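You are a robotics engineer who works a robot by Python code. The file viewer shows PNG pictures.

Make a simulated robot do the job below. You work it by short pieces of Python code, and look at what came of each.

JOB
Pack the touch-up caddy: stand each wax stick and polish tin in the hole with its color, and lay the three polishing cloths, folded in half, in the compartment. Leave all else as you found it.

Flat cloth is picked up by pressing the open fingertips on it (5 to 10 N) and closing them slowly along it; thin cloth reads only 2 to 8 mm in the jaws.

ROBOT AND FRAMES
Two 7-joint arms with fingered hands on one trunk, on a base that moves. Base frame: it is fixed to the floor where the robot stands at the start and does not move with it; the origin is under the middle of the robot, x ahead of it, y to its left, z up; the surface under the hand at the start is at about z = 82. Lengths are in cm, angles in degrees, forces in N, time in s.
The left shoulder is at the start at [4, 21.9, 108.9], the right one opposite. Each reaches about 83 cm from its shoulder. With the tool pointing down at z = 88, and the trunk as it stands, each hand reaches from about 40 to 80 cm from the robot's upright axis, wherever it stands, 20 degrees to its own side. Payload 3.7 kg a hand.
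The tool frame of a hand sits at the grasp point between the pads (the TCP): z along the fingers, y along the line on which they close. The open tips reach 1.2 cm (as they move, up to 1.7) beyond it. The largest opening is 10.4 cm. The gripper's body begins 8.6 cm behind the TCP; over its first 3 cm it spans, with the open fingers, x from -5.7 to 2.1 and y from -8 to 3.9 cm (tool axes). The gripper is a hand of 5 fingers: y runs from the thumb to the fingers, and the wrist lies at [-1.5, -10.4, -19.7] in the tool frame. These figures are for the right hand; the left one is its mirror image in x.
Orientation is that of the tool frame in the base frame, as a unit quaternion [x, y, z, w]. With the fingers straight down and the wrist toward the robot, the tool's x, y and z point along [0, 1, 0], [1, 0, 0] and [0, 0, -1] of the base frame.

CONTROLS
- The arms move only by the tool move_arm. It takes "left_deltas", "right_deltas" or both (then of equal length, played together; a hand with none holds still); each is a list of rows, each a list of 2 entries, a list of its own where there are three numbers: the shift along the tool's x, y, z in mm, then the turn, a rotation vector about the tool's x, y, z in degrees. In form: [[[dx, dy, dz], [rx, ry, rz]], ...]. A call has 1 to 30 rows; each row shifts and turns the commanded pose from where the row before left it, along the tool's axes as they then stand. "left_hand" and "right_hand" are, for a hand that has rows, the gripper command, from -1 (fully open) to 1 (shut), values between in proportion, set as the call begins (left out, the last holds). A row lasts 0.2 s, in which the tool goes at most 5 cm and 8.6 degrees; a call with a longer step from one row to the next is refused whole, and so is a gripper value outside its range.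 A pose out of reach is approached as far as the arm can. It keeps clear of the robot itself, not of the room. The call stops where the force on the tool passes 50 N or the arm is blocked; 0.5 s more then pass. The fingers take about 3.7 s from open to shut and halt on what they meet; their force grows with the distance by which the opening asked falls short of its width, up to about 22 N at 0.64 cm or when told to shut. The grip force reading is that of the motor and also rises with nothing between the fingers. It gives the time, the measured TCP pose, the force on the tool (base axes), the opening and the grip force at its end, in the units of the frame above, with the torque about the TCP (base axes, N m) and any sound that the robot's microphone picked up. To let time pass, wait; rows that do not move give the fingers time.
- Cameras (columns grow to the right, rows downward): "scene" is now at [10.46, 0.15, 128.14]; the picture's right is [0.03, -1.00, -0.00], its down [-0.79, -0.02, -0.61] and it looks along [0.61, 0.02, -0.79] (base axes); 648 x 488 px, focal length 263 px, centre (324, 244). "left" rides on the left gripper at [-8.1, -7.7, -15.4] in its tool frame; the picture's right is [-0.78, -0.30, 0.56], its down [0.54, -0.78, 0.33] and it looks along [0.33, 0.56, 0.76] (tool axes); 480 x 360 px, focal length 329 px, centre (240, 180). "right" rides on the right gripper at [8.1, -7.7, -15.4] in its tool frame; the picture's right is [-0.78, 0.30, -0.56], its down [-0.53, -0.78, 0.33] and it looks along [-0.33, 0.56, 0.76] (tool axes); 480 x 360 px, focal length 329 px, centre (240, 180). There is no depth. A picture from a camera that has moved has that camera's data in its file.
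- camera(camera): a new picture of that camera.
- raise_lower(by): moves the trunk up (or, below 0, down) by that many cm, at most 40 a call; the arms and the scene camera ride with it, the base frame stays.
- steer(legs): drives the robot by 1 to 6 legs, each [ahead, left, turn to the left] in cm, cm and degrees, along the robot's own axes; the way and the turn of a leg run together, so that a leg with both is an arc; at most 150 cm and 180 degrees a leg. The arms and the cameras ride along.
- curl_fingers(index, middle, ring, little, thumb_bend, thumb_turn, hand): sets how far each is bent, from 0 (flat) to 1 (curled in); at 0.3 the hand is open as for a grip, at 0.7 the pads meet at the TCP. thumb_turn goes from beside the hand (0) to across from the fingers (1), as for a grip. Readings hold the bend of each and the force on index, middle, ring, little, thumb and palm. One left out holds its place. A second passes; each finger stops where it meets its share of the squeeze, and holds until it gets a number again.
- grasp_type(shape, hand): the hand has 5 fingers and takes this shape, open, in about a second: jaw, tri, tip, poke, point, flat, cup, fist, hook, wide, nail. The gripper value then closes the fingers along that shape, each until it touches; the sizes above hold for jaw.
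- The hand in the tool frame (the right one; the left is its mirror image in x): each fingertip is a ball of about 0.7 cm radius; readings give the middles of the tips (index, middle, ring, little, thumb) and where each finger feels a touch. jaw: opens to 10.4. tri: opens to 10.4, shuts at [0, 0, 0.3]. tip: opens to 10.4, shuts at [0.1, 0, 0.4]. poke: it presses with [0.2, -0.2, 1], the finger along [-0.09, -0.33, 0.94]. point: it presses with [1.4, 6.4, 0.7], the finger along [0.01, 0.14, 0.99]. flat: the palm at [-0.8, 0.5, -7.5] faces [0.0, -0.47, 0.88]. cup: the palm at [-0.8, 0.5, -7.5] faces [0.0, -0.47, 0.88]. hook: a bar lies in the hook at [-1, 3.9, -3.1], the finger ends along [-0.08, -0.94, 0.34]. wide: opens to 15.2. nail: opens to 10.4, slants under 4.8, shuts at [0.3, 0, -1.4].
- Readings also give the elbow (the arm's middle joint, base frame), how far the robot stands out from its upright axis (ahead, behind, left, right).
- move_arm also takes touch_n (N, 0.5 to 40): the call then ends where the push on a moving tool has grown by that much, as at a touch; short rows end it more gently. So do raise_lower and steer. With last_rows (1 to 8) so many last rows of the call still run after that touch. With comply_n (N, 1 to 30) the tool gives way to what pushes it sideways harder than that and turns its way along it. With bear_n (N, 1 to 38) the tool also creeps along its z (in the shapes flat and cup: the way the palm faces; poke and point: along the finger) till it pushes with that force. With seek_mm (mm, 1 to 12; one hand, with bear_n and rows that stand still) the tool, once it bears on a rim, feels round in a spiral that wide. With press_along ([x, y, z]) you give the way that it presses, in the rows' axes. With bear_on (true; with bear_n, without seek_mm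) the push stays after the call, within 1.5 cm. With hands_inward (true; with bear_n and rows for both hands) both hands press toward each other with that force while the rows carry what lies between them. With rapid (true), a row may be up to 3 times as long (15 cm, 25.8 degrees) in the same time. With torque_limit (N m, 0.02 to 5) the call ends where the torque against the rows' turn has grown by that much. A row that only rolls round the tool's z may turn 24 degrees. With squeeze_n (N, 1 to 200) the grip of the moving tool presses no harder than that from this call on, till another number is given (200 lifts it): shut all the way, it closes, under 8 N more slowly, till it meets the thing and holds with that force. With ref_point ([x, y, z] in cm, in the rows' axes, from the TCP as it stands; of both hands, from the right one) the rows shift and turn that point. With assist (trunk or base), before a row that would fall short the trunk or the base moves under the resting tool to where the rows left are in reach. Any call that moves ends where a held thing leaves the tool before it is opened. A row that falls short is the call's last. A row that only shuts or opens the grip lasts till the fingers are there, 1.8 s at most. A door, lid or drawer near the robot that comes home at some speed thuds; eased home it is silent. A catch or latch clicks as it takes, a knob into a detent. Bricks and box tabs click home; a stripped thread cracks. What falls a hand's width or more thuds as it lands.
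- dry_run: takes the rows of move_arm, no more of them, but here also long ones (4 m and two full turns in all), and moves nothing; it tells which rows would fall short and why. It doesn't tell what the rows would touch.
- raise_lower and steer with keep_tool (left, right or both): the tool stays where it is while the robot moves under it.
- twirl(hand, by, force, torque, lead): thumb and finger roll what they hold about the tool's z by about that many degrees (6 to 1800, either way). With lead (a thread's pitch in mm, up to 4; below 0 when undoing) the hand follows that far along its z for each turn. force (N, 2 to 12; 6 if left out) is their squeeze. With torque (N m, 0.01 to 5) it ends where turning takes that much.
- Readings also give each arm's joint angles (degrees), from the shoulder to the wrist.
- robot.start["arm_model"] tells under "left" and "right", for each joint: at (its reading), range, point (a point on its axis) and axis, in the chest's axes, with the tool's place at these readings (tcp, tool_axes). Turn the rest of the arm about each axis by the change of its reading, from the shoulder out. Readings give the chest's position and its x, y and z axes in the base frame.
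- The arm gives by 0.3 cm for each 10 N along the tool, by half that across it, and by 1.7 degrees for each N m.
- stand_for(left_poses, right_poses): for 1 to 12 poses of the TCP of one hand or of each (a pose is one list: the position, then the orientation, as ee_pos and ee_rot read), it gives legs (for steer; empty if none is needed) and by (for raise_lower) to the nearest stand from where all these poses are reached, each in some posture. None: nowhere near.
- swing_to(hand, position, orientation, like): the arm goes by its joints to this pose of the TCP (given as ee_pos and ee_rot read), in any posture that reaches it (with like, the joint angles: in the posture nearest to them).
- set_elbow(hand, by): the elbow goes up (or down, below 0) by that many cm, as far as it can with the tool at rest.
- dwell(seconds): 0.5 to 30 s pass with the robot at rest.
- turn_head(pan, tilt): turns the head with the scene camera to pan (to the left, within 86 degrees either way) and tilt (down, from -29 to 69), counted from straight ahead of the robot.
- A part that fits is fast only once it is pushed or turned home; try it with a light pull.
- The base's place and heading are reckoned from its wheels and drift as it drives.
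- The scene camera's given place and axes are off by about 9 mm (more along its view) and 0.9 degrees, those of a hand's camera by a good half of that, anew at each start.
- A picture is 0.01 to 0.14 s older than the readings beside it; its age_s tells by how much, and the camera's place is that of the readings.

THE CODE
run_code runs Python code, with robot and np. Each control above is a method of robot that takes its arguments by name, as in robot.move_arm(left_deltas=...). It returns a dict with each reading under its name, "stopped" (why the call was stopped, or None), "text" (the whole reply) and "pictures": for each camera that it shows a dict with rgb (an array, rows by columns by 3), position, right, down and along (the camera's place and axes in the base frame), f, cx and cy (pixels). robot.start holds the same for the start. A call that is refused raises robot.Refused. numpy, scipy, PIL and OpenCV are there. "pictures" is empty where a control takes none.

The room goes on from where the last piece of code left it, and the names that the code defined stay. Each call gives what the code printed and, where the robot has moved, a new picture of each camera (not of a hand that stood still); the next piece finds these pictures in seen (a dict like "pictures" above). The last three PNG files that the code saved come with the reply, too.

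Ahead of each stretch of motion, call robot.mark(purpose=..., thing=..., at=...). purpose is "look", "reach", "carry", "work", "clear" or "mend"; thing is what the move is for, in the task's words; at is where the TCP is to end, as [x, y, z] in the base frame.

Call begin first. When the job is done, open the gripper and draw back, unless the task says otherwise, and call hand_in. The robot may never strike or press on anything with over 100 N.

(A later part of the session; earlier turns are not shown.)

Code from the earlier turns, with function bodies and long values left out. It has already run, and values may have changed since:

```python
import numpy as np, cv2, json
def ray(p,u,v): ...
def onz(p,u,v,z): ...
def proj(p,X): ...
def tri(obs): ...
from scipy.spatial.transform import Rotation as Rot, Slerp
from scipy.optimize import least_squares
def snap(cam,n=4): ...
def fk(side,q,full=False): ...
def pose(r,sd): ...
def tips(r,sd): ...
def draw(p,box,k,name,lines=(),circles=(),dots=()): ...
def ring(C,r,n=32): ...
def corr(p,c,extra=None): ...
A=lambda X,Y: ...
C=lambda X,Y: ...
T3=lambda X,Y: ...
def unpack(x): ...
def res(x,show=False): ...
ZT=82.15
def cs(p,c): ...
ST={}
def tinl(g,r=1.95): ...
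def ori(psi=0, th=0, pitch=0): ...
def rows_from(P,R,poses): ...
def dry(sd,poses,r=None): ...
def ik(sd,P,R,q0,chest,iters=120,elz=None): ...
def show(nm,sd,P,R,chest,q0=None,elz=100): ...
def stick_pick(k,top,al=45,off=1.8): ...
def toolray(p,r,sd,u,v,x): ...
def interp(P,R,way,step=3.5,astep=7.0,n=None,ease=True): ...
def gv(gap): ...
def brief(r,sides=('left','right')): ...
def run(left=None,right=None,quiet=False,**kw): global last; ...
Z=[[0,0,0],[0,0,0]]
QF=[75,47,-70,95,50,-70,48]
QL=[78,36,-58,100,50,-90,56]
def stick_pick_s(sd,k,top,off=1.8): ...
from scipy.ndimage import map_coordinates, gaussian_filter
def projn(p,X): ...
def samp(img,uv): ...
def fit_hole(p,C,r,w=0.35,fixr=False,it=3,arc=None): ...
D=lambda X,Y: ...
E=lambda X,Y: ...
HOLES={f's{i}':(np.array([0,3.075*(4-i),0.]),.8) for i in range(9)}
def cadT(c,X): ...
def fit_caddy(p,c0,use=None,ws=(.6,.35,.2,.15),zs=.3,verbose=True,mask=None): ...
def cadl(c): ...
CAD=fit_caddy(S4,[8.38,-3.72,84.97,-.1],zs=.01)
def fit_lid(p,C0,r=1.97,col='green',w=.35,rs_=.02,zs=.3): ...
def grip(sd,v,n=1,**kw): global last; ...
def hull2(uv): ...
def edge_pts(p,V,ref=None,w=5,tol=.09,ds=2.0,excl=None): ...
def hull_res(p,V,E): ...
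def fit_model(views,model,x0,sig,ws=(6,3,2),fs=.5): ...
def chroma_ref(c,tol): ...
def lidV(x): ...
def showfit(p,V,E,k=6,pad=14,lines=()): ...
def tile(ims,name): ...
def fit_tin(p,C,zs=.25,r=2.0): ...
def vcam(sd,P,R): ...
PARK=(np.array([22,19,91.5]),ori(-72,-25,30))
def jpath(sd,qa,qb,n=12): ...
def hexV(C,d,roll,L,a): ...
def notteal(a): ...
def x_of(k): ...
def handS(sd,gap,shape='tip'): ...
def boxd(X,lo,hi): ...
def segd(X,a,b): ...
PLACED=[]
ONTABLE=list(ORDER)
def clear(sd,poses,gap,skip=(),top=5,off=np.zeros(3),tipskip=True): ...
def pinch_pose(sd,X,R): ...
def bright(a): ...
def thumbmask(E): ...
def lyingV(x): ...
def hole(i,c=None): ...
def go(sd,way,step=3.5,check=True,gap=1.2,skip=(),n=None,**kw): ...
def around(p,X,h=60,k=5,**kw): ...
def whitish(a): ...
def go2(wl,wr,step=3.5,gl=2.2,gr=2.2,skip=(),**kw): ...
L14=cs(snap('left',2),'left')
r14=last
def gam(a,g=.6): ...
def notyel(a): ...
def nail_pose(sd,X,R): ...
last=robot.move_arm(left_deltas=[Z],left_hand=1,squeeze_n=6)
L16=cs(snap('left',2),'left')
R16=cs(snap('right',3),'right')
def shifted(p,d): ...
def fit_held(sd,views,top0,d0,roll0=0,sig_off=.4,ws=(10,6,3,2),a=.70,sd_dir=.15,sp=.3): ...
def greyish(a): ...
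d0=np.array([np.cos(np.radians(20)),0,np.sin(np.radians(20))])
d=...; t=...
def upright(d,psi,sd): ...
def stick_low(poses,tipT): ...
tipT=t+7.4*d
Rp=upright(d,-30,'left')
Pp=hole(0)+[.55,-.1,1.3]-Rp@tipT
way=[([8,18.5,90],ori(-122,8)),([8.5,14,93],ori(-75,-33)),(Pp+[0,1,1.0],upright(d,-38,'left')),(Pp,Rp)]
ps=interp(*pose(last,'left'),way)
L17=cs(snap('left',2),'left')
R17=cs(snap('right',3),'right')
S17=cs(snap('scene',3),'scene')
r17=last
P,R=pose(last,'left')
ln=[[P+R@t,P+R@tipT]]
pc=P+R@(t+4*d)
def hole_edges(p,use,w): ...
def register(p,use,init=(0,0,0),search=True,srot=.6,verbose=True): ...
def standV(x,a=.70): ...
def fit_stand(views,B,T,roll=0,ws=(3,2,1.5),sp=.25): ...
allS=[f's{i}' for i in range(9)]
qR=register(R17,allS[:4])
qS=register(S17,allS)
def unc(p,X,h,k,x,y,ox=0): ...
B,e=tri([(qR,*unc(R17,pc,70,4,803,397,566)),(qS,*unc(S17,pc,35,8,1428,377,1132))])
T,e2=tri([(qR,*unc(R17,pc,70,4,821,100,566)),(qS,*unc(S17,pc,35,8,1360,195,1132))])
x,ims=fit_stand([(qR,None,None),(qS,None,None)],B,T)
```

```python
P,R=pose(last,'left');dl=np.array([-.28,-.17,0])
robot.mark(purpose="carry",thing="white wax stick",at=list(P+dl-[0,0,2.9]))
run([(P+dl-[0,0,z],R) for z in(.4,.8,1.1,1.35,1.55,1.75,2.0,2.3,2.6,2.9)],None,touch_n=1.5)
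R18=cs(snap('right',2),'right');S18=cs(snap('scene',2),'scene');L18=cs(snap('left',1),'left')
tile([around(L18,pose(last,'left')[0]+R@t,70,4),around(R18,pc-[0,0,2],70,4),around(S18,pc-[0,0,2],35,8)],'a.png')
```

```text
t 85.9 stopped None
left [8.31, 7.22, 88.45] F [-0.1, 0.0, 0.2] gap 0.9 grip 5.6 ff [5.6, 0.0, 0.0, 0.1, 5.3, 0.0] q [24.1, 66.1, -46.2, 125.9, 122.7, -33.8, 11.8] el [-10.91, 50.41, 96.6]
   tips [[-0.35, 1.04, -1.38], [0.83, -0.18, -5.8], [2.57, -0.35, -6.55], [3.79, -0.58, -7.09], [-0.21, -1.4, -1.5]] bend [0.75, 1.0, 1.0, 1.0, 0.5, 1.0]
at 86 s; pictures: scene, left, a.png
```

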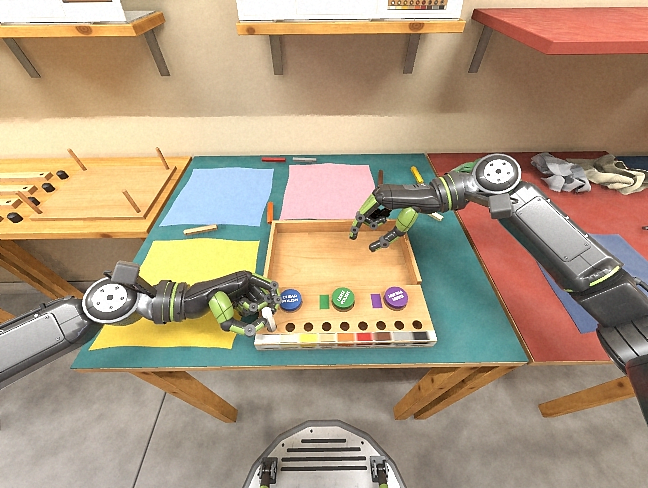

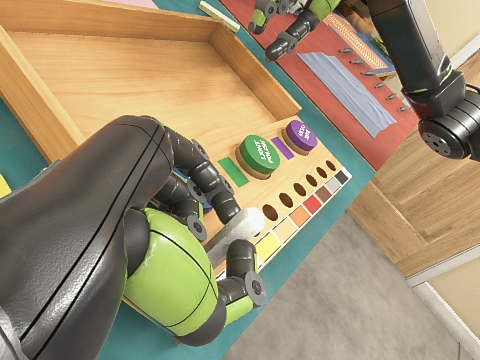

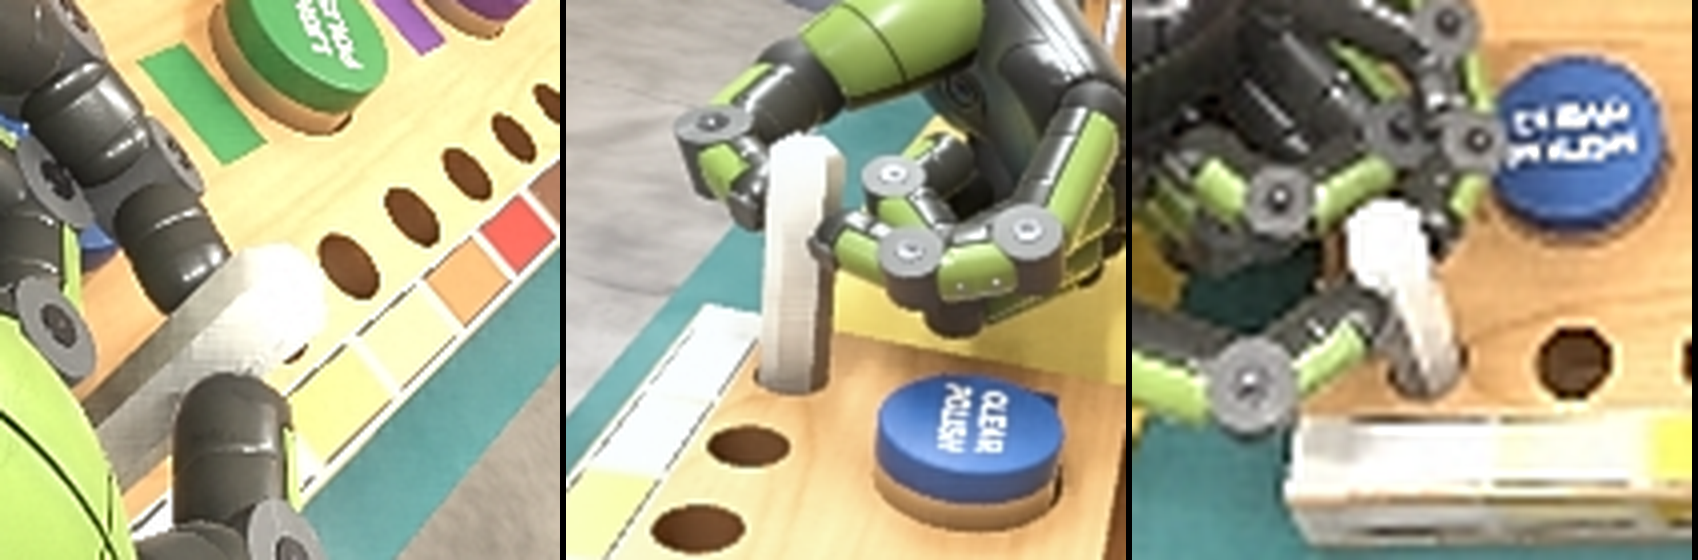

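```python
L17raw=corr(L17,np.zeros(6))
def tooltri(p,r,sd,uv,x):
    P,R=pose(r,sd);o,d=ray(p,*uv);o=R.T@(o-P);d=R.T@d;return o+d*(x-o[0])/d[0]
P,R=pose(r17,'left');foot_told=P+R@tipT;offL=np.array([8.7,8.75,86.55])-foot_told;print('left true-told',offL)
for nm,a,b in[('iDIP',(929,205),(1455,103)),('mDIP',(908,138),(1255,165)),('thIP',(720,79),(1222,355))]:
    X,e=tri([(qR,*unc(R17,pc,70,4,*a,566)),(qS,*unc(S17,pc,35,8,*b,1132))]);print(nm,R.T@(X-offL-P),e)
def tooltri2(p,uv,x):
    o,d=ray(p,*uv);o=R.T@(o-offL-P);d=R.T@d;return o+d*(x-o[0])/d[0]
print('iPIP',tooltri2(qR,unc(R17,pc,70,4,1049,188,566),-1.7))
tile([draw(L14,(150,110,290,340),5,None),gam(draw(L17,(150,110,290,340),5,None),.7),gam(draw(qR,(30,50,170,190),7,None),.7)],'a.png')
```

```text
left true-told [-0.26  0.34  0.29]
iDIP [-0.53  2.73 -1.57] [array([-0.1,  0.1]), array([-0. , -0.1])]
mDIP [ 0.43 -0.17 -3.92] [array([-0.4,  0.2]), array([-0.1, -0.2])]
thIP [-0.58 -3.56 -1.98] [array([-0.5,  0.2]), array([-0.1, -0.3])]
iPIP [-1.7   5.23 -2.53]
at 86 s; pictures: a.png
```

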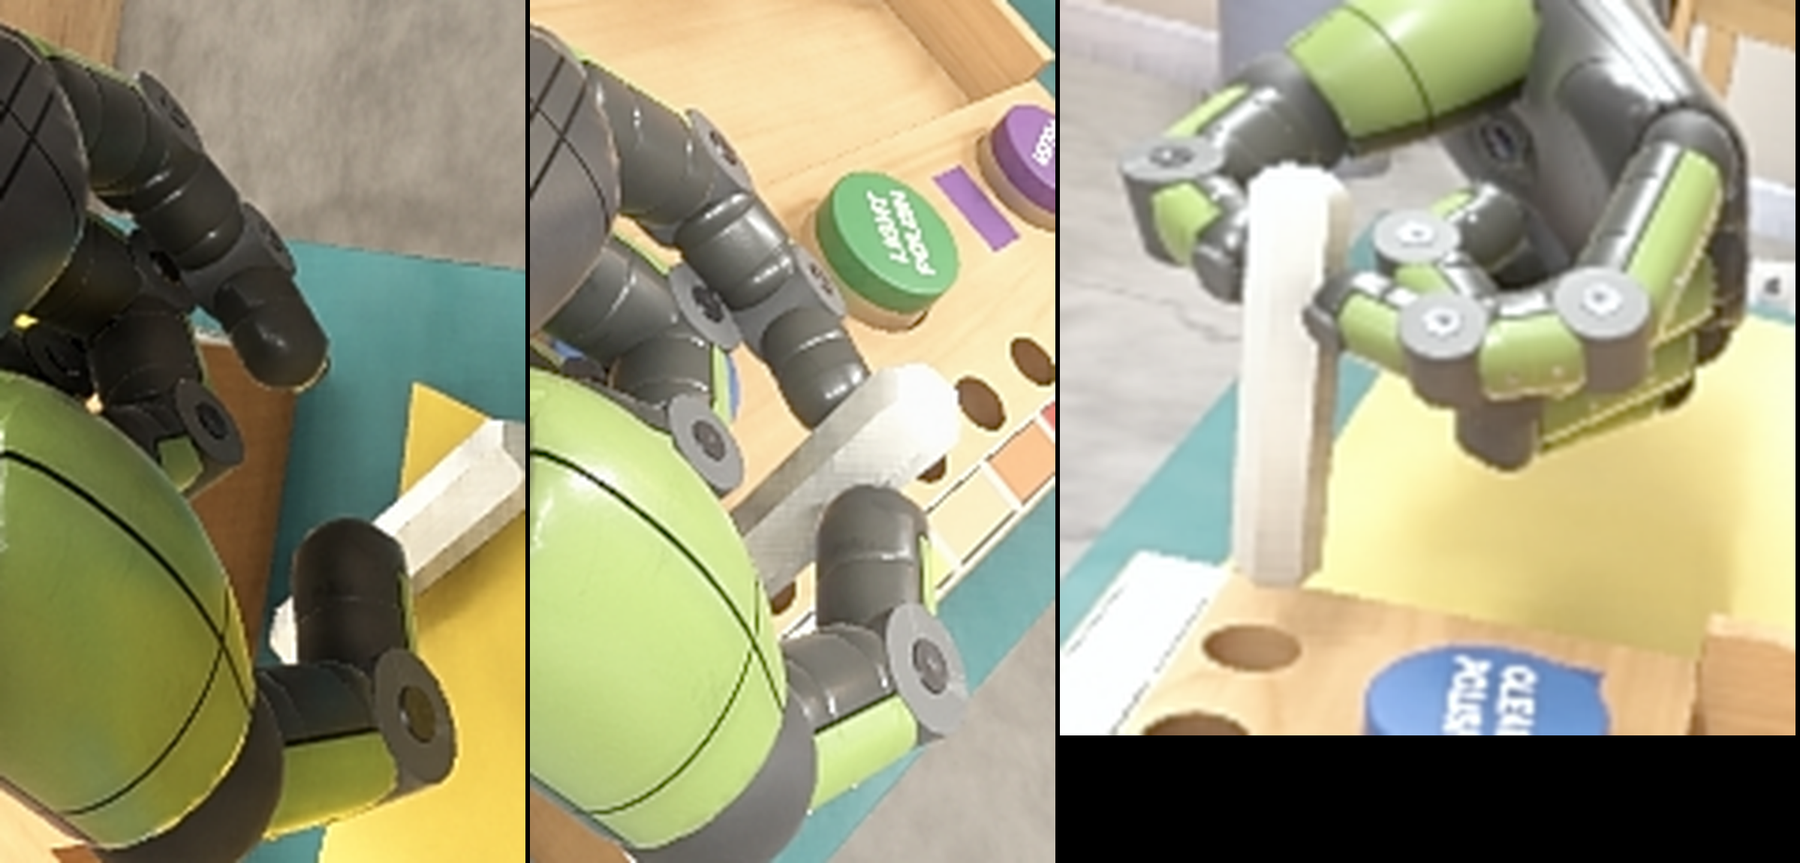

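```python
for nm,p,r,uv,x in[('PIP2.4',L14,r14,(195.8,138.8),-1.55),('DIP2.4',L14,r14,(223.8,174.5),-1.2),('IP2.4',L14,r14,(260.6,301),-1.2),('PIP1',L17,r17,(200.6,150),-1.55),('DIP1',L17,r17,(226.5,183.3),-1.2),('IP1',L17,r17,(256.3,286.4),-1.2),('mDIP',L17,r17,(197.7,228),0.05),('mPIP',L17,r17,(195.8,190.7),0)]: print(nm,tooltri(p,r,'left',uv,x))
```

```text
PIP2.4 [-1.55  3.85 -4.64]
DIP2.4 [-1.2   2.76 -2.24]
IP2.4 [-1.2  -4.47 -2.87]
PIP1 [-1.55  3.15 -4.59]
DIP1 [-1.2   2.14 -2.38]
IP1 [-1.2  -3.76 -2.92]
mDIP [ 0.05 -0.46 -4.26]
mPIP [ 0.    1.94 -3.65]
at 86 s; pictures: none, as the robot has not moved
```

```python
SHAPE={'left':'nail','right':'nail'}
handS_tip=handS
def handS(sd,gap):
    if SHAPE[sd]=='tip': return handS_tip(sd,gap)
    u=(gap-1)/1.4
    it=np.array([.3,1.1+.8*u,-1.35]);idp=np.array([.45,2.25+.62*u,-2.25]);ip=np.array([.6,3.2+.7*u,-4.55]);im=np.array([.8,2.4,-8.0])
    tt=np.array([.25,-1.4-.58*u,-1.48]);ti=np.array([.25,-3.7-.7*u,-2.6]);tm=np.array([.1,-4.4-.3*u,-5.0]);tb=np.array([.2,-3.6,-7.8])
    S=[]
    def cap(a,b,ra,rb,n=4):
        for w in np.linspace(0,1,n): S.append(np.r_[np.array(a)*(1-w)+np.array(b)*w,ra*(1-w)+rb*w])
    cap(it,idp,.8,.85,3);cap(idp,ip,.9,1.05);cap(ip,im,1.05,1.3,5)
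    cap(tt,ti,.8,.95,3);cap(ti,tm,1.0,1.2);cap(tm,tb,1.3,1.8)
    for x,dz in((-.9,0),(-2.6,-.7),(-4.1,-1.5)):
        cap([x,2.4,-8+dz*.5],[x,2.0,-3.6+dz],1.2,1.05);cap([x,2.0,-3.6+dz],[x,-.5,-3.6+dz],1.05,.9);cap([x,-.5,-3.6+dz],[x,-.5,-5.5+dz],.9,.7,3)
    for x in(.4,-1.8,-4.0): cap([x,2.0,-9],[x*.8-.3,-4.5,-12.3],1.8,2.2,5)
    cap([-1.5,-5.5,-13.3],[-1.5,-8,-16.5],3.2,3.4,3);S.append(np.r_[-1.5,-10.4,-19.7,5.4])
    cam=np.array([8.1,-7.7,-15.4])-1.4*np.array([-.33,.56,.76]);S.append(np.r_[cam,2.2]);cap(cam,[1,-7.5,-15.8],1,1,4)
    S=np.array(S)
    if sd=='left':S[:,0]*=-1
    return S
PLACED[:]=['white']
def setST(k,x): 
    u=np.array([np.cos(np.radians(x[3])),np.sin(np.radians(x[3])),0]);ST[k]=(np.array(x[:3])-3.7*u,np.array(x[:3])+3.7*u)
def pickpose(sd,k,top,al,off=1.3,dpsi=0,pitch=0,h=0):
    G,psi=stick_pick_s(sd,k,top,off+.05);G=np.r_[G[:2],ZT+.9+h];return nail_pose(sd,G,ori(psi+dpsi,-al if sd=='right' else al,pitch))
def placepose(sd,i,al,psi,ins=1.2,off=1.3):
    return nail_pose(sd,hole(i)+[0,0,7.4-off-ins],ori(psi,(90-al)*(1 if sd=='right' else -1)))
for chx in(-15,):
    ch=np.array([chx,0,108.9])
    for k,sd,top in[('cream','right',1),('cream','right',0),('yellow','right',1),('brown','right',1),('orange','right',1),('orange','left',1),('tan','left',1)]:
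        ps=pickpose(sd,k,top,30);show(k+' '+sd[0],sd,*ps,ch,QF if sd=='right' else QL);print('      ',clear(sd,[ps],2.4,[k],3))
    for i in(1,2,4,6,8):
        for psi in(35,45,55):
            ps=placepose('right',i,30,psi);show(f'R{i} {psi}','right',*ps,ch,QF,elz=98);print('      ',clear('right',[ps],2.4,[],3))
```

```text
cream r    err 0.0 0.0 q [  63   47  -58   61  115  -91 -133] elbow [ 10. -44. 100.] wrist [ 39. -42. 100.]
       [('table', (0.36, 0, 1)), ('wallF', (7.46, 0, 6)), ('wallR', (7.46, 0, 6))]
cream r    err 0.0 0.0 q [  81   23  -91   69   46 -110   80] elbow [ 18. -32. 104.] wrist [ 40. -13. 100.]
       [('table', (0.36, 0, 1)), ('wallF', (4.99, 0, 19)), ('wallR', (4.99, 0, 19))]
yellow r   err 0.0 0.0 q [  70   25  -39   27   88  -73 -115] elbow [ 17. -34. 101.] wrist [ 46. -39. 100.]
       [('table', (0.36, 0, 1)), ('brown', (6.32, 0, 6)), ('cream', (7.43, 0, 10))]
brown r    err 0.0 0.0 q [ 69  32 -67  61  89 -49 -72] elbow [ 15. -37. 100.] wrist [ 42. -26. 100.]
       [('table', (0.36, 0, 1)), ('wallF', (5.33, 0, 75)), ('wallR', (5.33, 0, 75))]
orange r   err 0.0 0.0 q [ 73  10 -83  80  66 -45 -35] elbow [ 19. -25. 100.] wrist [ 31.   2. 100.]
       [('black', (0.23, 0, 15)), ('table', (0.36, 0, 1)), ('wallF', (0.97, 0, 21))]
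orange l   err 0.0 0.0 q [ 65  48 -74 104  70 -45 -39] elbow [  9.  44. 100.] wrist [ 29.  22. 100.]
       [('table', (0.36, 0, 1)), ('black', (0.41, 0, 4)), ('wallF', (0.74, 0, 9))]
tan l      err 0.0 0.0 q [  73   44  -85  108   32 -104   64] elbow [ 12.  42. 102.] wrist [ 26.  17. 100.]
       [('table', (0.36, 0, 1)), ('wallL', (3.69, 0, 75)), ('wallF', (4.28, 0, 75))]
R1 35      err 0.0 0.0 q [ 60  47 -89 140  43 -27  90] elbow [  9. -44.  97.] wrist [  9. -14.  97.]
       [('up_white', (0.9, 0, 0)), ('tinblue', (1.0, 0, 48)), ('block', (1.85, 0, 48))]
R1 45      err 0.0 0.0 q [ 61  45 -87 133  78 -26  56] elbow [ 10. -43.  98.] wrist [ 13. -14.  97.]
       [('tinblue', (0.53, 0, 48)), ('up_white', (0.57, 0, 0)), ('block', (1.85, 0, 48))]
R1 55      err 0.0 0.0 q [ 62  42 -84 127 103 -32  29] elbow [ 11. -42.  97.] wrist [ 16. -13.  97.]
       [('up_white', (0.25, 0, 0)), ('tinblue', (0.4, 0, 48)), ('block', (1.85, 0, 48))]
R2 35      err 0.0 0.0 q [ 55  54 -84 141  56 -25  75] elbow [  6. -46.  98.] wrist [  9. -17.  97.]
       [('tingreen', (0.54, 0, 50)), ('block', (1.85, 0, 48)), ('tinblue', (3.05, 0, 0))]
R2 45      err 0.0 0.0 q [ 57  52 -82 135  88 -28  43] elbow [  7. -46.  98.] wrist [ 13. -17.  97.]
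       [('tingreen', (0.59, 0, 52)), ('block', (1.85, 0, 48)), ('tinblue', (2.5, 0, 37))]
R2 55      err 0.0 0.0 q [ 58  48 -80 128 108 -36  23] elbow [  8. -44.  97.] wrist [ 16. -16.  97.]
       [('tingreen', (0.72, 0, 52)), ('block', (1.85, 0, 48)), ('tinblue', (1.97, 0, 37))]
R4 35      err 0.0 0.0 q [ 35  67 -61 142  88 -28  39] elbow [ -2. -50.  98.] wrist [  9. -23.  97.]
       [('tingreen', (0.86, 0, 48)), ('block', (1.85, 0, 48)), ('tinpurple', (2.11, 0, 67))]
R4 45      err 0.0 0.0 q [ 41  63 -64 136 107 -36  21] elbow [  0. -49.  98.] wrist [ 13. -23.  97.]
       [('tingreen', (0.46, 0, 48)), ('block', (1.85, 0, 48)), ('tinpurple', (2.49, 0, 67))]
R4 55      err 0.0 0.0 q [ 47  59 -67 130 117 -45  11] elbow [  3. -48.  97.] wrist [ 16. -22.  97.]
       [('tingreen', (0.4, 0, 48)), ('block', (1.85, 0, 48)), ('tinpurple', (2.9, 0, 68))]
R6 35      err 0.0 0.0 q [ -4  70 -18 140 110 -40  15] elbow [-10. -52.  98.] wrist [  9. -30.  97.]
       [('tinpurple', (0.4, 0, 48)), ('block', (1.85, 0, 48)), ('wallR', (2.8, 0, 66))]
R6 45      err 0.0 0.0 q [ 14  69 -32 134 119 -48   7] elbow [ -7. -51.  97.] wrist [ 13. -29.  97.]
       [('tinpurple', (0.4, 0, 48)), ('block', (1.85, 0, 48)), ('wallR', (2.95, 0, 67))]
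R6 55      err 0.0 0.0 q [ 28  66 -45 128 124 -56   1] elbow [ -3. -50.  97.] wrist [ 16. -28.  97.]
       [('tinpurple', (0.4, 0, 48)), ('block', (1.85, 0, 48)), ('wallR', (3.11, 0, 68))]
R8 35      err 0.0 0.0 q [  78   93 -107  134  147  -36  -22] elbow [-11. -54. 108.] wrist [  9. -36.  97.]
       [('block', (1.91, 0, 48)), ('wallR', (2.73, 0, 47)), ('tinpurple', (2.77, 0, 37))]
R8 45      err 0.0 0.0 q [-12  68  -2 129 126 -61  -2] elbow [-12. -51.  97.] wrist [ 13. -35.  97.]
       [('block', (1.85, 0, 48)), ('wallR', (2.08, 0, 47)), ('tinpurple', (2.21, 0, 37))]
R8 55      err 0.0 0.0 q [  7  69 -19 124 129 -68  -6] elbow [ -8. -51.  97.] wrist [ 16. -34.  97.]
       [('tinpurple', (1.74, 0, 37)), ('wallR', (1.8, 0, 47)), ('block', (1.85, 0, 48))]
at 86 s; pictures: none, as the robot has not moved
```

```python
robot.mark(purpose="clear",thing="white wax stick",at=list(PARK[0]))
grip('left',gv(2.2))
PL,RL=pose(last,'left')
PARK=(np.array([23,17,92.5]),ori(-72,-25,30))
go('left',[(PL+[0,0,3.2],RL),([14,12,94.5],ori(-48,-50,12)),PARK],gap=2.2)
R19=cs(snap('right',3),'right');S19=cs(snap('scene',3),'scene')
qR=register(R19,allS[1:4]);qS=register(S19,allS[1:])
tile([around(qR,hole(0)+[0,0,2],60,5,lines=[ring(hole(0)+[0,0,z],.7) for z in(5.4,)]),around(qS,hole(0)+[0,0,2],30,10,lines=[ring(hole(0)+[0,0,z],.7) for z in(5.4,)])],'a.png')
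PLACED[:]=['white','cream','yellow']
for al in(30,40):
  for ins in(.6,1.1):
    for psi in(-35,-45,-55):
        print(al,ins,psi,clear('left',[placepose('left',3,al,psi,ins,1.2)],1.0,[],3),clear('left',[placepose('left',3,al,psi,ins,1.2)],1.9,[],1))
PLACED[:]=['white']
```

```text
t 87.2 stopped None
left [8.32, 7.23, 88.46] F [0.0, 0.1, 0.3] gap 2.21 grip 0.0 ff [0.0, 0.1, 0.0, 0.0, 0.0, 0.0] q [24.1, 66.1, -46.2, 125.9, 122.7, -33.8, 11.8] el [-10.91, 50.41, 96.6]
   tips [[-0.23, 1.86, -1.31], [0.8, -0.36, -4.79], [2.53, -0.54, -5.72], [3.75, -0.79, -6.21], [-0.33, -1.85, -1.53]] bend [0.72, 0.93, 0.96, 0.97, 0.5, 1.0]
11 rows; every row is in reach [('up_white', (0.54, 0, 12)), ('block', (2.68, 0, 48)), ('wallL', (3.14, 0, 47))]
t 90.4 stopped None
left [22.9, 17.06, 92.55] F [0.0, -0.1, 0.1] gap 2.21 grip 0.0 ff [0.0, 0.0, 0.1, 0.0, 0.1, 0.0] q [46.1, 48.0, -33.2, 86.3, 126.2, -80.1, -45.9] el [-0.87, 44.7, 94.91]
   tips [[-0.23, 1.86, -1.31], [0.79, -0.36, -4.68], [2.55, -0.67, -5.55], [3.71, -0.83, -6.13], [-0.33, -1.85, -1.53]] bend [0.72, 0.93, 0.95, 0.96, 0.5, 1.0]
reg [ 0.51  0.43  0.1  -0.19 -0.   -0.23 -0.02] {'s1': 16, 's2': 10} med px 0.07
reg [-0.01  0.07 -0.03  0.13  0.02 -0.25 -0.09] {'s1': 28, 's2': 28, 's3': 29, 's4': 32, 's5': 32, 's6': 31, 's7': 29, 's8': 28} med px 0.1
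30 0.6 -35 [('up_yellow', (-0.36, 0, 30)), ('up_cream', (0.82, 0, 20)), ('tinblue', (1.25, 0, 50))] [('up_yellow', (-0.36, 0, 30))]
30 0.6 -45 [('up_yellow', (0.06, 0, 30)), ('up_cream', (0.49, 0, 19)), ('tinblue', (1.31, 0, 52))] [('up_yellow', (0.06, 0, 30))]
30 0.6 -55 [('up_yellow', (-0.27, 0, 13)), ('up_cream', (0.38, 0, 17)), ('tinblue', (1.43, 0, 52))] [('up_yellow', (-0.21, 0, 13))]
30 1.1 -35 [('up_yellow', (-0.39, 0, 30)), ('up_cream', (0.33, 0, 20)), ('tinblue', (0.78, 0, 51))] [('up_yellow', (-0.39, 0, 30))]
30 1.1 -45 [('up_cream', (0.0, 0, 19)), ('up_yellow', (0.04, 0, 13)), ('tinblue', (0.83, 0, 52))] [('up_cream', (0.01, 0, 19))]
30 1.1 -55 [('up_yellow', (-0.41, 0, 13)), ('up_cream', (-0.06, 0, 19)), ('tinblue', (0.98, 0, 52))] [('up_yellow', (-0.33, 0, 13))]
40 0.6 -35 [('up_yellow', (-0.11, 0, 30)), ('up_cream', (1.42, 0, 52)), ('tinblue', (2.14, 0, 50))] [('up_yellow', (-0.11, 0, 30))]
40 0.6 -45 [('up_yellow', (0.21, 0, 13)), ('up_cream', (1.09, 0, 19)), ('tinblue', (2.22, 0, 52))] [('up_yellow', (0.21, 0, 30))]
40 0.6 -55 [('up_yellow', (-0.16, 0, 13)), ('up_cream', (0.84, 0, 17)), ('tinblue', (2.29, 0, 52))] [('up_yellow', (-0.11, 0, 13))]
40 1.1 -35 [('up_yellow', (-0.38, 0, 30)), ('up_cream', (1.08, 0, 20)), ('tinblue', (1.65, 0, 50))] [('up_yellow', (-0.38, 0, 30))]
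40 1.1 -45 [('up_yellow', (0.04, 0, 30)), ('up_cream', (0.62, 0, 19)), ('tinblue', (1.73, 0, 52))] [('up_yellow', (0.04, 0, 30))]
40 1.1 -55 [('up_yellow', (-0.35, 0, 13)), ('up_cream', (0.4, 0, 17)), ('tinblue', (1.81, 0, 52))] [('up_yellow', (-0.27, 0, 13))]
at 90 s; pictures: scene, left, a.png
```

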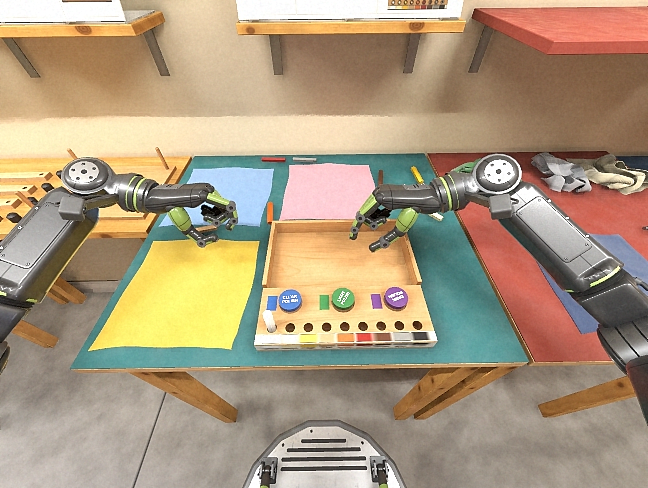

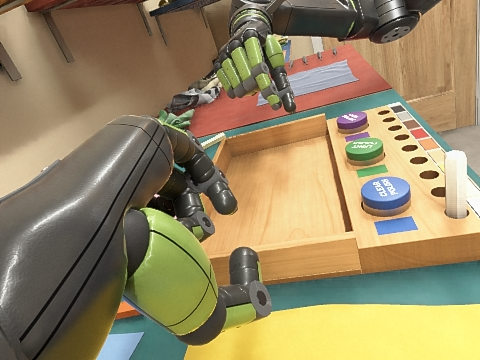

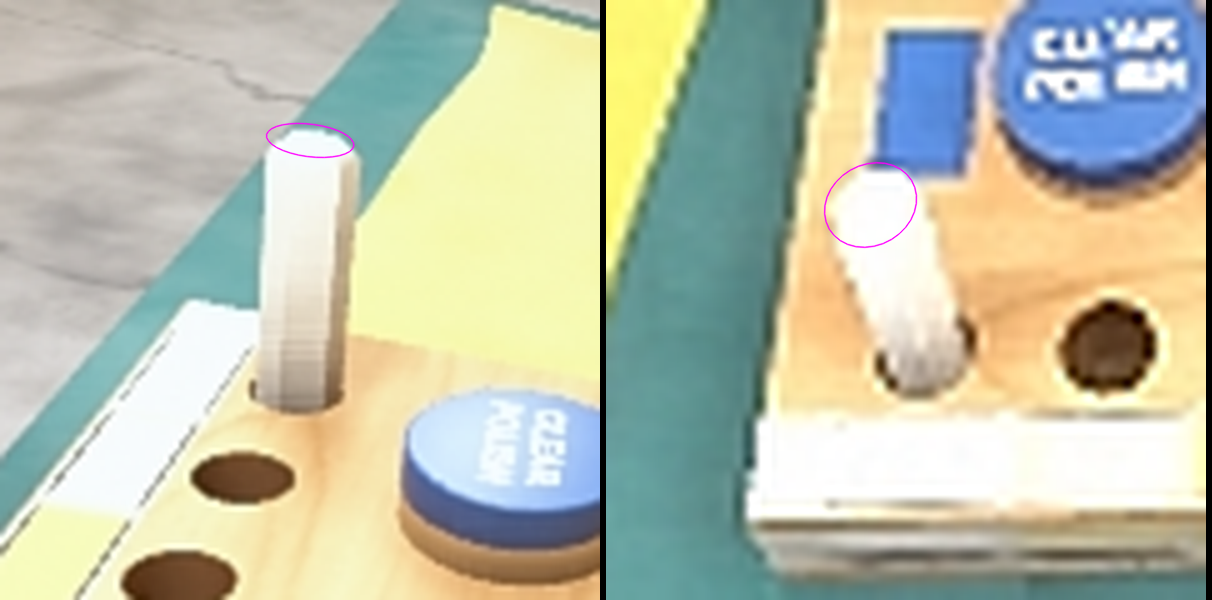

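```python
robot.mark(purpose="reach",thing="cream wax stick",at=[37.5,-28.5,85])
last=robot.grasp_type(shape='nail',hand='right')
last=robot.steer(legs=[[7,0,0]],keep_tool='left');brief(last);print(last['robot x, y, heading'],last['chest position'])
S20=cs(snap('scene',3),'scene');CAD0=CAD.copy()
cB=fit_caddy(S20,CAD,use=allS[1:],zs=.01)
def locate(k,p,ref=notteal,excl=None,z=None,sz=.02,dx=(0,0,0),ws=(5,3,2),k_=6,sp=.5):
    a,b=ST[k];d=b-a;x0=np.r_[(a+b)/2+dx,np.degrees(np.arctan2(d[1],d[0])),7.4,.72,30]
    if z is not None:x0[2]=z
    x,Es,info=fit_model([(p,ref,excl)],lyingV,x0,[sp,sp,sz,3,.04,.015,4],ws=ws);print(k,x,info)
    return x,showfit(p,lyingV(x),Es[0],k=k_)
ims=[]
for k in('cream','yellow','brown','orange'):
    x,im=locate(k,S20,z=82.75);ims.append(im);setST(k,x)
tile(ims,'a.png')
```

```text
t 93.3 stopped None
left [22.92, 17.02, 92.51] F [-0.1, 0.2, 0.4] gap 2.21 grip 0.1 ff [0.1, 0.0, 0.0, 0.1, 0.0, 0.0] q [34.1, 58.6, -28.5, 103.8, 130.7, -72.2, -44.4] el [0.2, 48.4, 95.69]
   tips [[-0.23, 1.86, -1.31], [0.79, -0.36, -4.68], [2.55, -0.67, -5.55], [3.71, -0.83, -6.13], [-0.33, -1.85, -1.53]] bend [0.72, 0.93, 0.95, 0.96, 0.5, 1.0]
right [27.95, -8.22, 92.41] F [0.2, 0.0, -0.7] gap 9.63 grip 0.0 ff [0.1, 0.1, 0.1, 0.0, 0.0, 0.1] q [48.9, 43.1, -41.5, 96.1, 120.0, -68.5, -35.7] el [7.71, -42.7, 94.4]
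   tips [[0.0, 5.75, 0.22], [-0.91, -0.41, -4.7], [-2.51, -0.74, -5.58], [-3.63, -0.88, -6.24], [0.01, -5.99, 0.16]] bend [0.31, 0.93, 0.95, 0.96, 0.3, 0.97]
[-15.11, -0.21, -0.2] [-14.96, 0.08, 109.01]
caddy [ 8.43 -3.83 84.94  0.07] dr -0.011 med 0.014 {'s1': 32, 's2': 19, 's3': 13, 's4': 22, 's5': 33, 's6': 35, 's7': 36, 's8': 34}
cream [  39.37  -27.35   82.75 -139.87    7.39    0.72   29.56] [(39, 0.26)]
yellow [  55.23  -28.34   82.75 -177.24    7.4     0.72   30.24] [(8, 0.24)]
brown [ 53.63 -17.1   82.75 168.55   7.41   0.72  30.04] [(6, 0.67)]
orange [  39.78   12.88   82.75 -173.55    7.39    0.72   29.36] [(28, 0.09)]
at 95 s; pictures: scene, right, a.png
```

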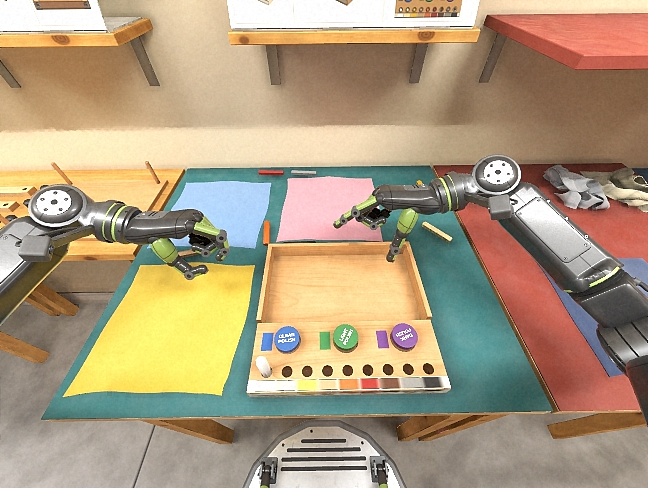

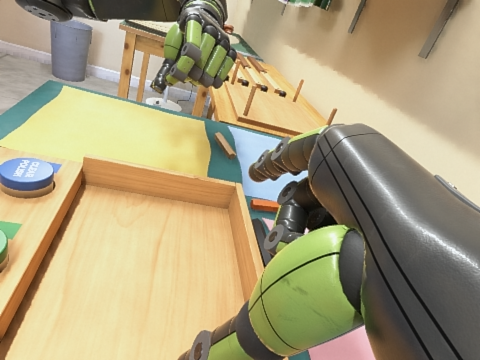

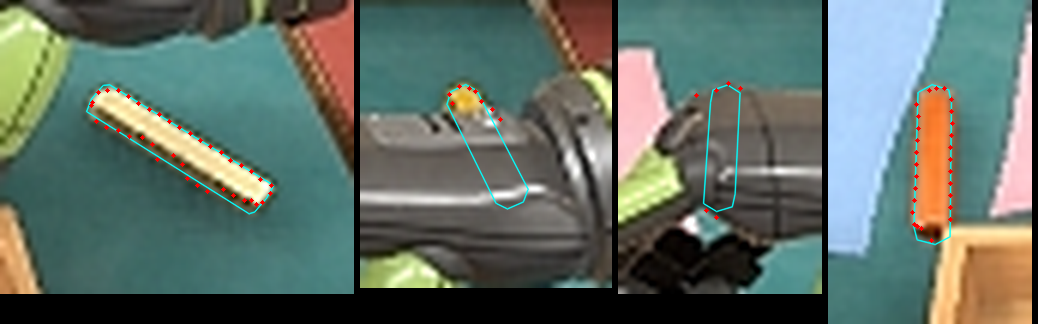

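```python
setST('brown',[53.92,-17.21,82.75,170.48]);setST('yellow',[55.16,-28.1,82.75,-175.97]);CAD=cB.copy()
OFFP={'right':np.array([-.15,-.45,-.25]),'left':np.array([.45,-.3,-.2])}
AL=35
Pg,Rg=pickpose('right','cream',1,AL);Pg=Pg+OFFP['right']
robot.mark(purpose="reach",thing="cream wax stick",at=list(Pg+[0,0,2.5]))
go('right',[([34,-20,91],ori(105,-10,12)),(Pg+[0,0,2.5],Rg)],gap=4,skip=['cream'],right_hand=gv(2.4))
def ownmask(sd):
    poly=np.array([(0,0)]);
    def f(E):
        P,R=pose(last,sd);S=handS(sd,max(last[sd+'_finger_gap'],1.0));v=vcam(sd,P,R);X=P+S[:60,:3]@R.T
        uv=projn(v,X);rad=S[:60,3]*v['f']/((X-v['position'])@v['along'])
        return (np.linalg.norm(E[:,None]-uv[None],axis=2)<rad[None]+1.5).any(1)
    return f
def refine(sd,k,sz=.12,ref=notteal):
    p=cs(snap(sd,2),sd);x,im=locate(k,p,ref=ref,excl=ownmask(sd),sz=sz,dx=OFFP[sd],ws=(9,5,3,2),k_=6);tile([im],'a.png');return x
xk=refine('right','cream')
```

```text
13 rows; every row is in reach [('rshelf', (2.36, 6, 74)), ('table', (2.58, 12, 1)), ('wallF', (4.75, 8, 0))]
t 98.7 stopped None
right [38.1, -28.73, 84.38] F [-0.1, -0.2, -0.6] gap 2.44 grip 0.0 ff [0.0, 0.0, 0.1, 0.0, 0.0, 0.0] q [54.4, 46.6, -38.1, 66.2, 107.5, -94.9, -129.8] el [7.9, -44.21, 97.1]
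   tips [[0.22, 1.9, -1.34], [-0.91, -0.41, -4.7], [-2.54, -0.73, -5.43], [-3.51, -0.79, -6.18], [0.22, -2.01, -1.58]] bend [0.72, 0.93, 0.95, 0.96, 0.5, 1.0]
cream [  39.54  -27.81   82.67 -139.25    7.4     0.75   28.5 ] [(69, 0.11)]
at 99 s; pictures: scene, right, a.png
```

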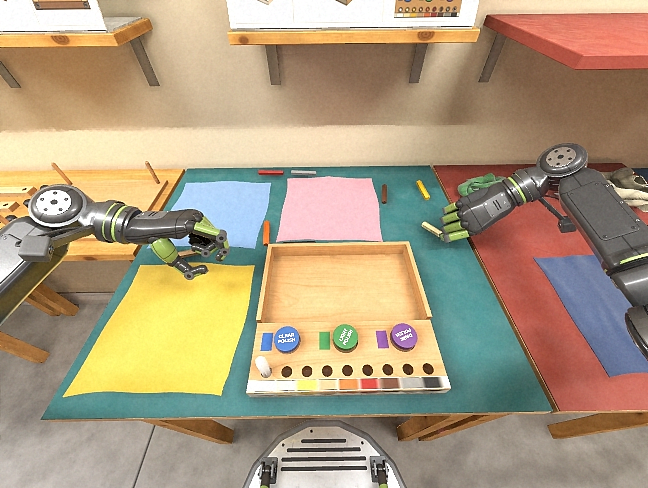

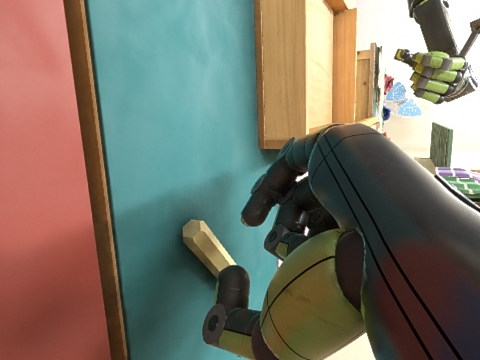

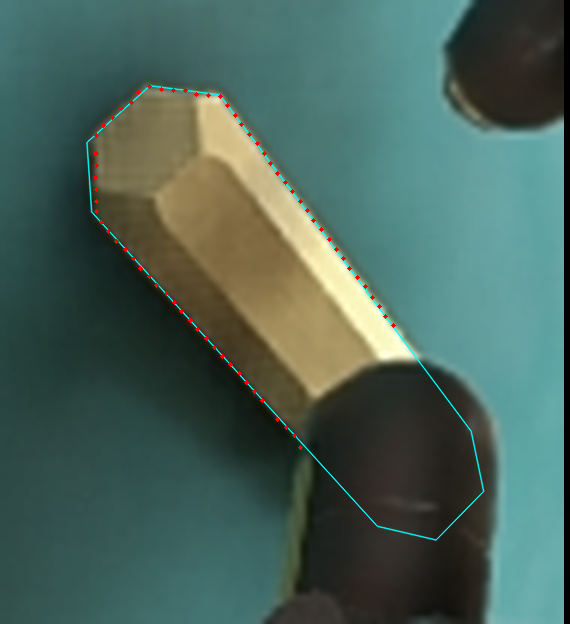

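```python
def descend(sd,x,top,al,off=1.3,dpsi=0,pitch=0,shift=(0,0,0),k=''):
    u=np.array([np.cos(np.radians(x[3])),np.sin(np.radians(x[3])),0]);d=u if top==0 else -u
    G=x[:3]-d*(3.7-off)+[0,0,.25]+np.array(shift);psi=np.degrees(np.arctan2(d[1],d[0]))+(90 if sd=='right' else -90)
    Pg,Rg=nail_pose(sd,G,ori(psi+dpsi,-al if sd=='right' else al,pitch));h=pose(last,sd)[0][2]-Pg[2]
    zs=[z for z in(3.2,2.4,1.7,1.1,.7,.4,.2,0,-.15,-.3,-.45,-.6,-.75) if z<h-.3]
    robot.mark(purpose="reach",thing=k+" wax stick",at=list(Pg));print('aim',Pg)
    run(**{sd:[(Pg+[0,0,z],Rg) for z in zs]},touch_n=2)
def close_lift(sd,k,h=3,sq=6):
    global last
    last=robot.move_arm(**{sd+'_deltas':[Z],sd+'_hand':1},squeeze_n=sq);print('shut',last[sd+'_finger_gap'],last[sd+'_finger forces'],last[sd+'_contact_force'],last.get(sd+'_touch'))
    p=cs(snap(sd,1),sd);P,R=pose(last,sd);a1=around(p,P+R@[0,0,-1.4],60,5)
    if last[sd+'_finger_gap']<.6 or last[sd+'_finger_gap']>1.6: tile([a1],'a.png');raise RuntimeError('bad grip')
    robot.mark(purpose="carry",thing=k+" wax stick",at=list(P+[0,0,h]))
    run(**{sd:[(P+[0,0,z*h/3],R) for z in(.6,1.4,2.2,3)]});print(last.get(sd+'_touch'))
    if k in ONTABLE: ONTABLE.remove(k)
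    p=cs(snap(sd,2),sd);P,R=pose(last,sd);tile([a1,around(p,P+R@[0,0,-1.4],60,5)],'a.png');return p
descend('right',xk+[0.05,.03,-.08,0,0,0,0],1,AL,k='cream')
if last['stopped']: pH=close_lift('right','cream')
```

```text
aim [ 38.55 -28.67  81.84]
t 101.0 stopped stopped in row 8 (right hand): the force on the tool changed by as much as was asked; the commanded pose now lies on the row's line, as far along as the tool got
right [38.59, -28.69, 81.83] F [0.6, -0.6, 0.9] gap 2.44 grip 0.0 ff [1.4, 0.0, 0.0, 0.0, 0.0, 0.0] q [53.4, 44.6, -38.7, 62.3, 106.0, -94.4, -133.7] el [8.33, -43.39, 96.4]
   tips [[0.35, 1.85, -1.33], [-0.91, -0.41, -4.7], [-2.54, -0.73, -5.43], [-3.51, -0.79, -6.18], [0.22, -2.01, -1.58]] bend [0.71, 0.93, 0.95, 0.96, 0.5, 1.0]
shut 1.04 [5.5, 0.0, 0.0, 0.0, 4.6, 0.0] [-0.2, 0.4, 1.6] [[0.29, 0.57, -1.0], None, None, None, [0.4, -0.82, -1.19]]
t 103.8 stopped None
right [38.57, -28.73, 84.85] F [0.0, -0.3, -0.5] gap 1.04 grip 3.3 ff [2.7, 0.0, 0.0, 0.1, 2.8, 0.1] q [55.8, 45.3, -37.8, 64.3, 106.5, -96.5, -130.0] el [8.6, -43.71, 97.38]
   tips [[0.31, 1.23, -1.42], [-0.85, -0.34, -5.36], [-2.49, -0.44, -6.25], [-3.72, -0.75, -6.85], [0.29, -1.45, -1.49]] bend [0.74, 0.97, 1.0, 1.0, 0.5, 1.0]
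[[0.26, 0.7, -1.11], None, None, None, [0.44, -0.78, -1.24]]
at 104 s; pictures: scene, right, a.png
```

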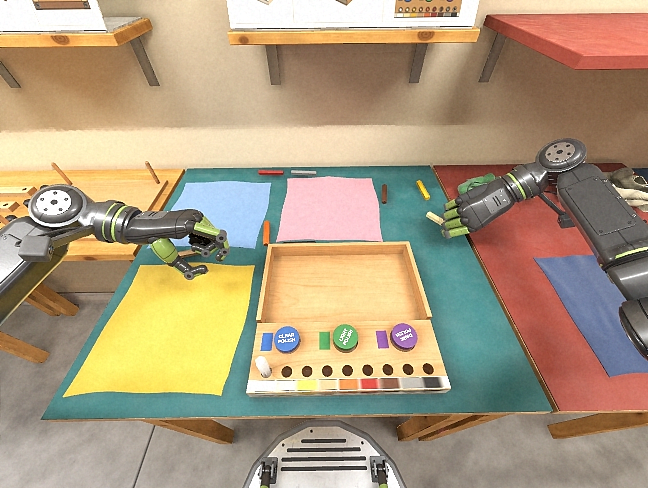

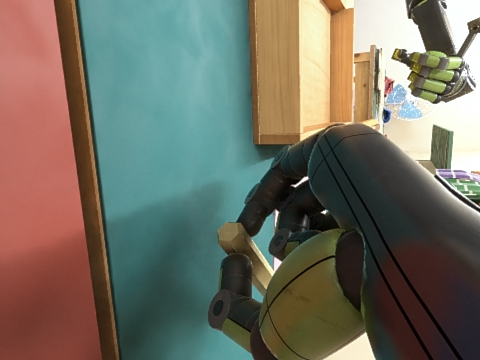

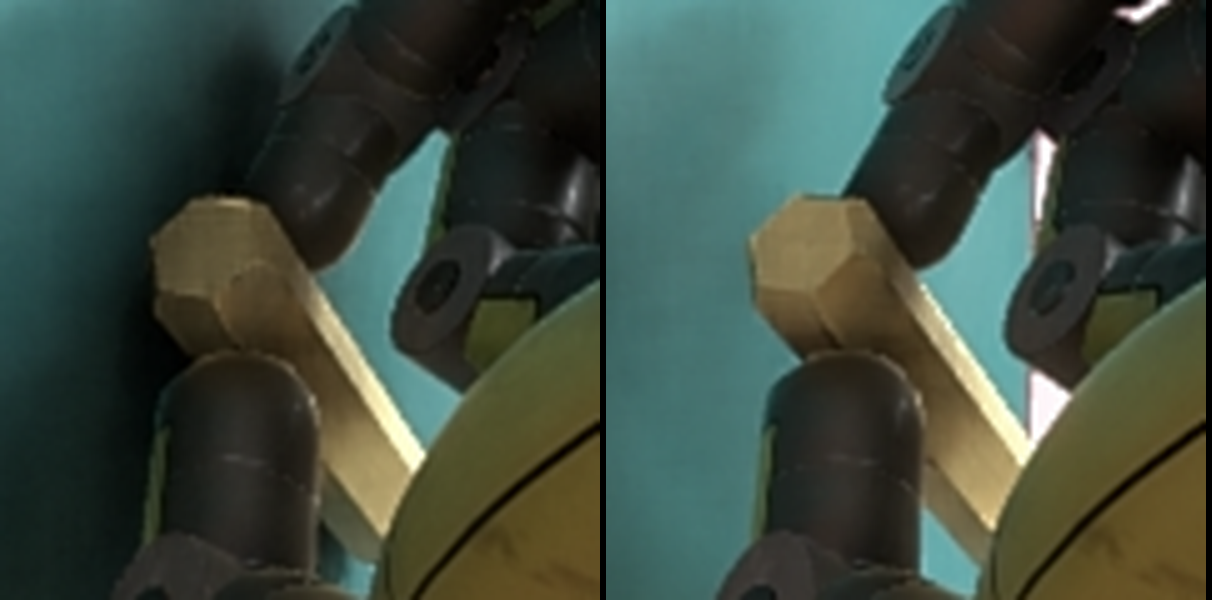

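```python
last=robot.dwell(seconds=3);brief(last,['right']);print(last.get('right_touch'))
p2=cs(snap('right',2),'right');P,R=pose(last,'right')
a,b=around(pH,P+R@[0,0,-1.4],60,5),around(p2,P+R@[0,0,-1.4],60,5)
tile([a,b,np.clip(128+3*(a.astype(int)-b),0,255).astype(np.uint8)],'a.png')
```

```text
t 106.8 stopped None
right [38.56, -28.74, 84.81] F [0.0, -0.2, -0.7] gap 1.04 grip 3.0 ff [2.8, 0.1, 0.0, 0.1, 2.7, 0.0] q [55.7, 45.3, -37.8, 64.3, 106.5, -96.5, -130.1] el [8.59, -43.71, 97.3]
   tips [[0.31, 1.23, -1.42], [-0.85, -0.34, -5.36], [-2.49, -0.44, -6.25], [-3.72, -0.75, -6.85], [0.29, -1.45, -1.49]] bend [0.74, 0.97, 1.0, 1.0, 0.5, 1.0]
[[0.4, 0.75, -1.19], None, None, None, [0.38, -0.78, -1.21]]
at 107 s; pictures: scene, a.png
```

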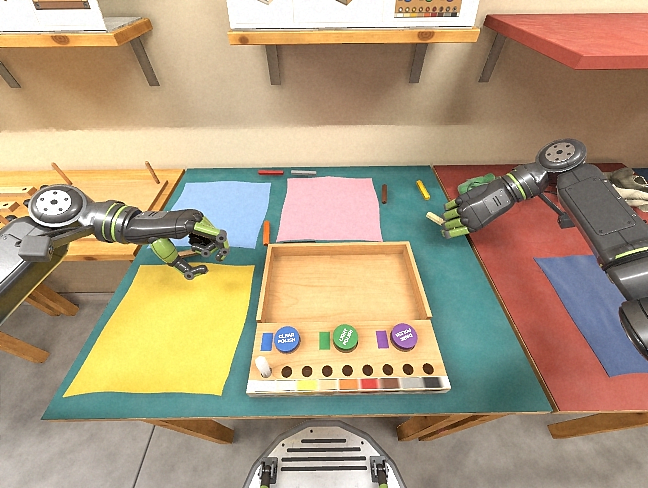

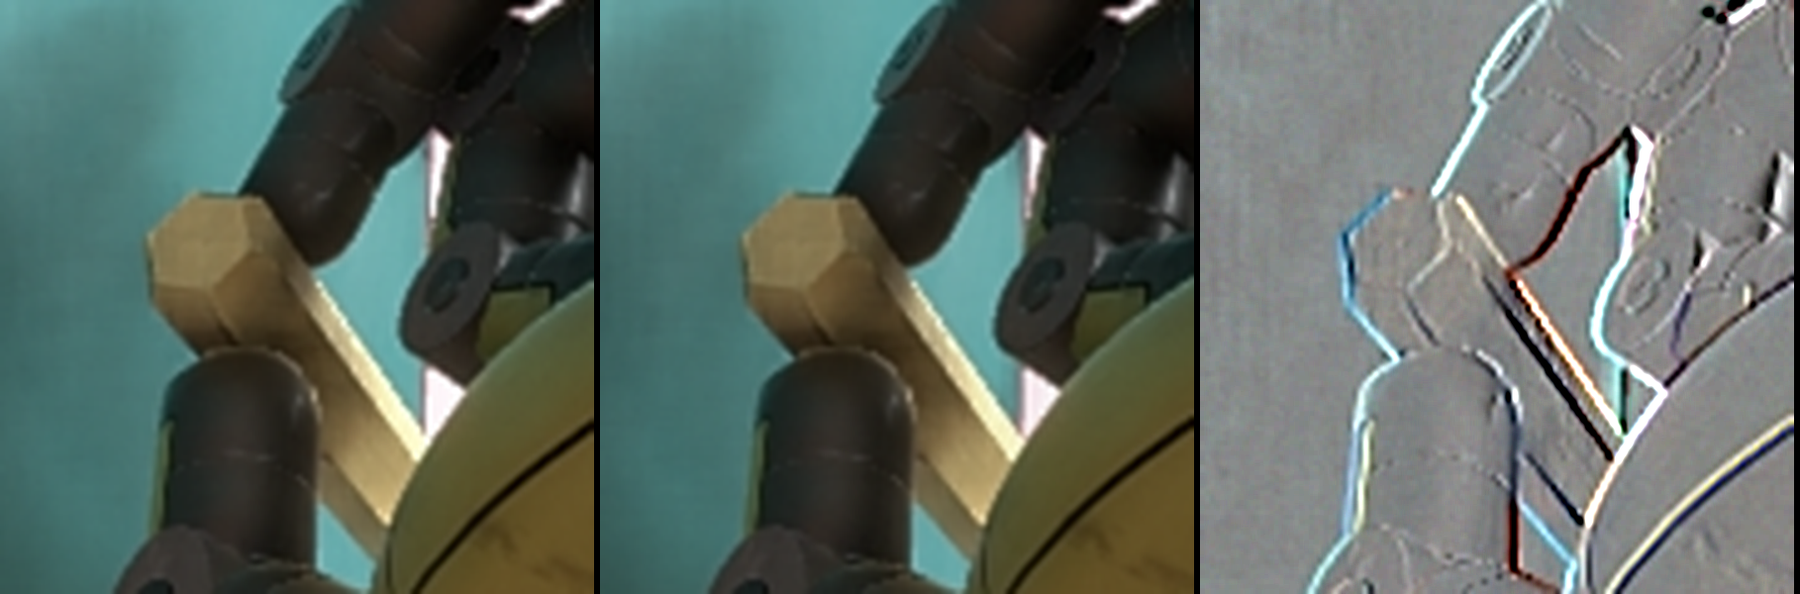

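```python
print(cv2.phaseCorrelate(pH['rgb'][215:260,210:262].mean(2),p2['rgb'][215:260,210:262].mean(2)), np.abs(pH['rgb'][222:255,222:250].astype(int)-p2['rgb'][222:255,222:250]).mean())
def warm(a): return (a[...,0]>a[...,1]*1.02)&(a[...,0]>a[...,2]*1.35)&(a[...,0]>60)
def held(sd,p,al,ref,off=1.3,roll=0):
    sg=1 if sd=='right' else -1;d0=np.array([-sg*np.cos(np.radians(al)),0,np.sin(np.radians(al))]);n0=np.array([sg*np.sin(np.radians(al)),0,np.cos(np.radians(al))])
    tp=np.array(last[sd+'_fingertips']);c=(tp[0]+tp[4])/2+.25*n0
    return fit_held(sd,[(p,ref,ownmask(sd),False)],c-off*d0,d0,roll,a=.74,sd_dir=.05,sp=.12,ws=(7,4,2))
t,d,ro,ims=held('right',p2,AL,warm);tile(ims,'a.png')
```

```text
((-0.006754352307616784, 0.5228252984746149), 1.0001559215549953) 2.6053391053391053
top [ 1.51 -0.34 -1.94] dir [-0.81 -0.01  0.59] alpha 35.8 side -0.4 roll 8 offs [] [(46, 0.5)]
at 107 s; pictures: a.png
```

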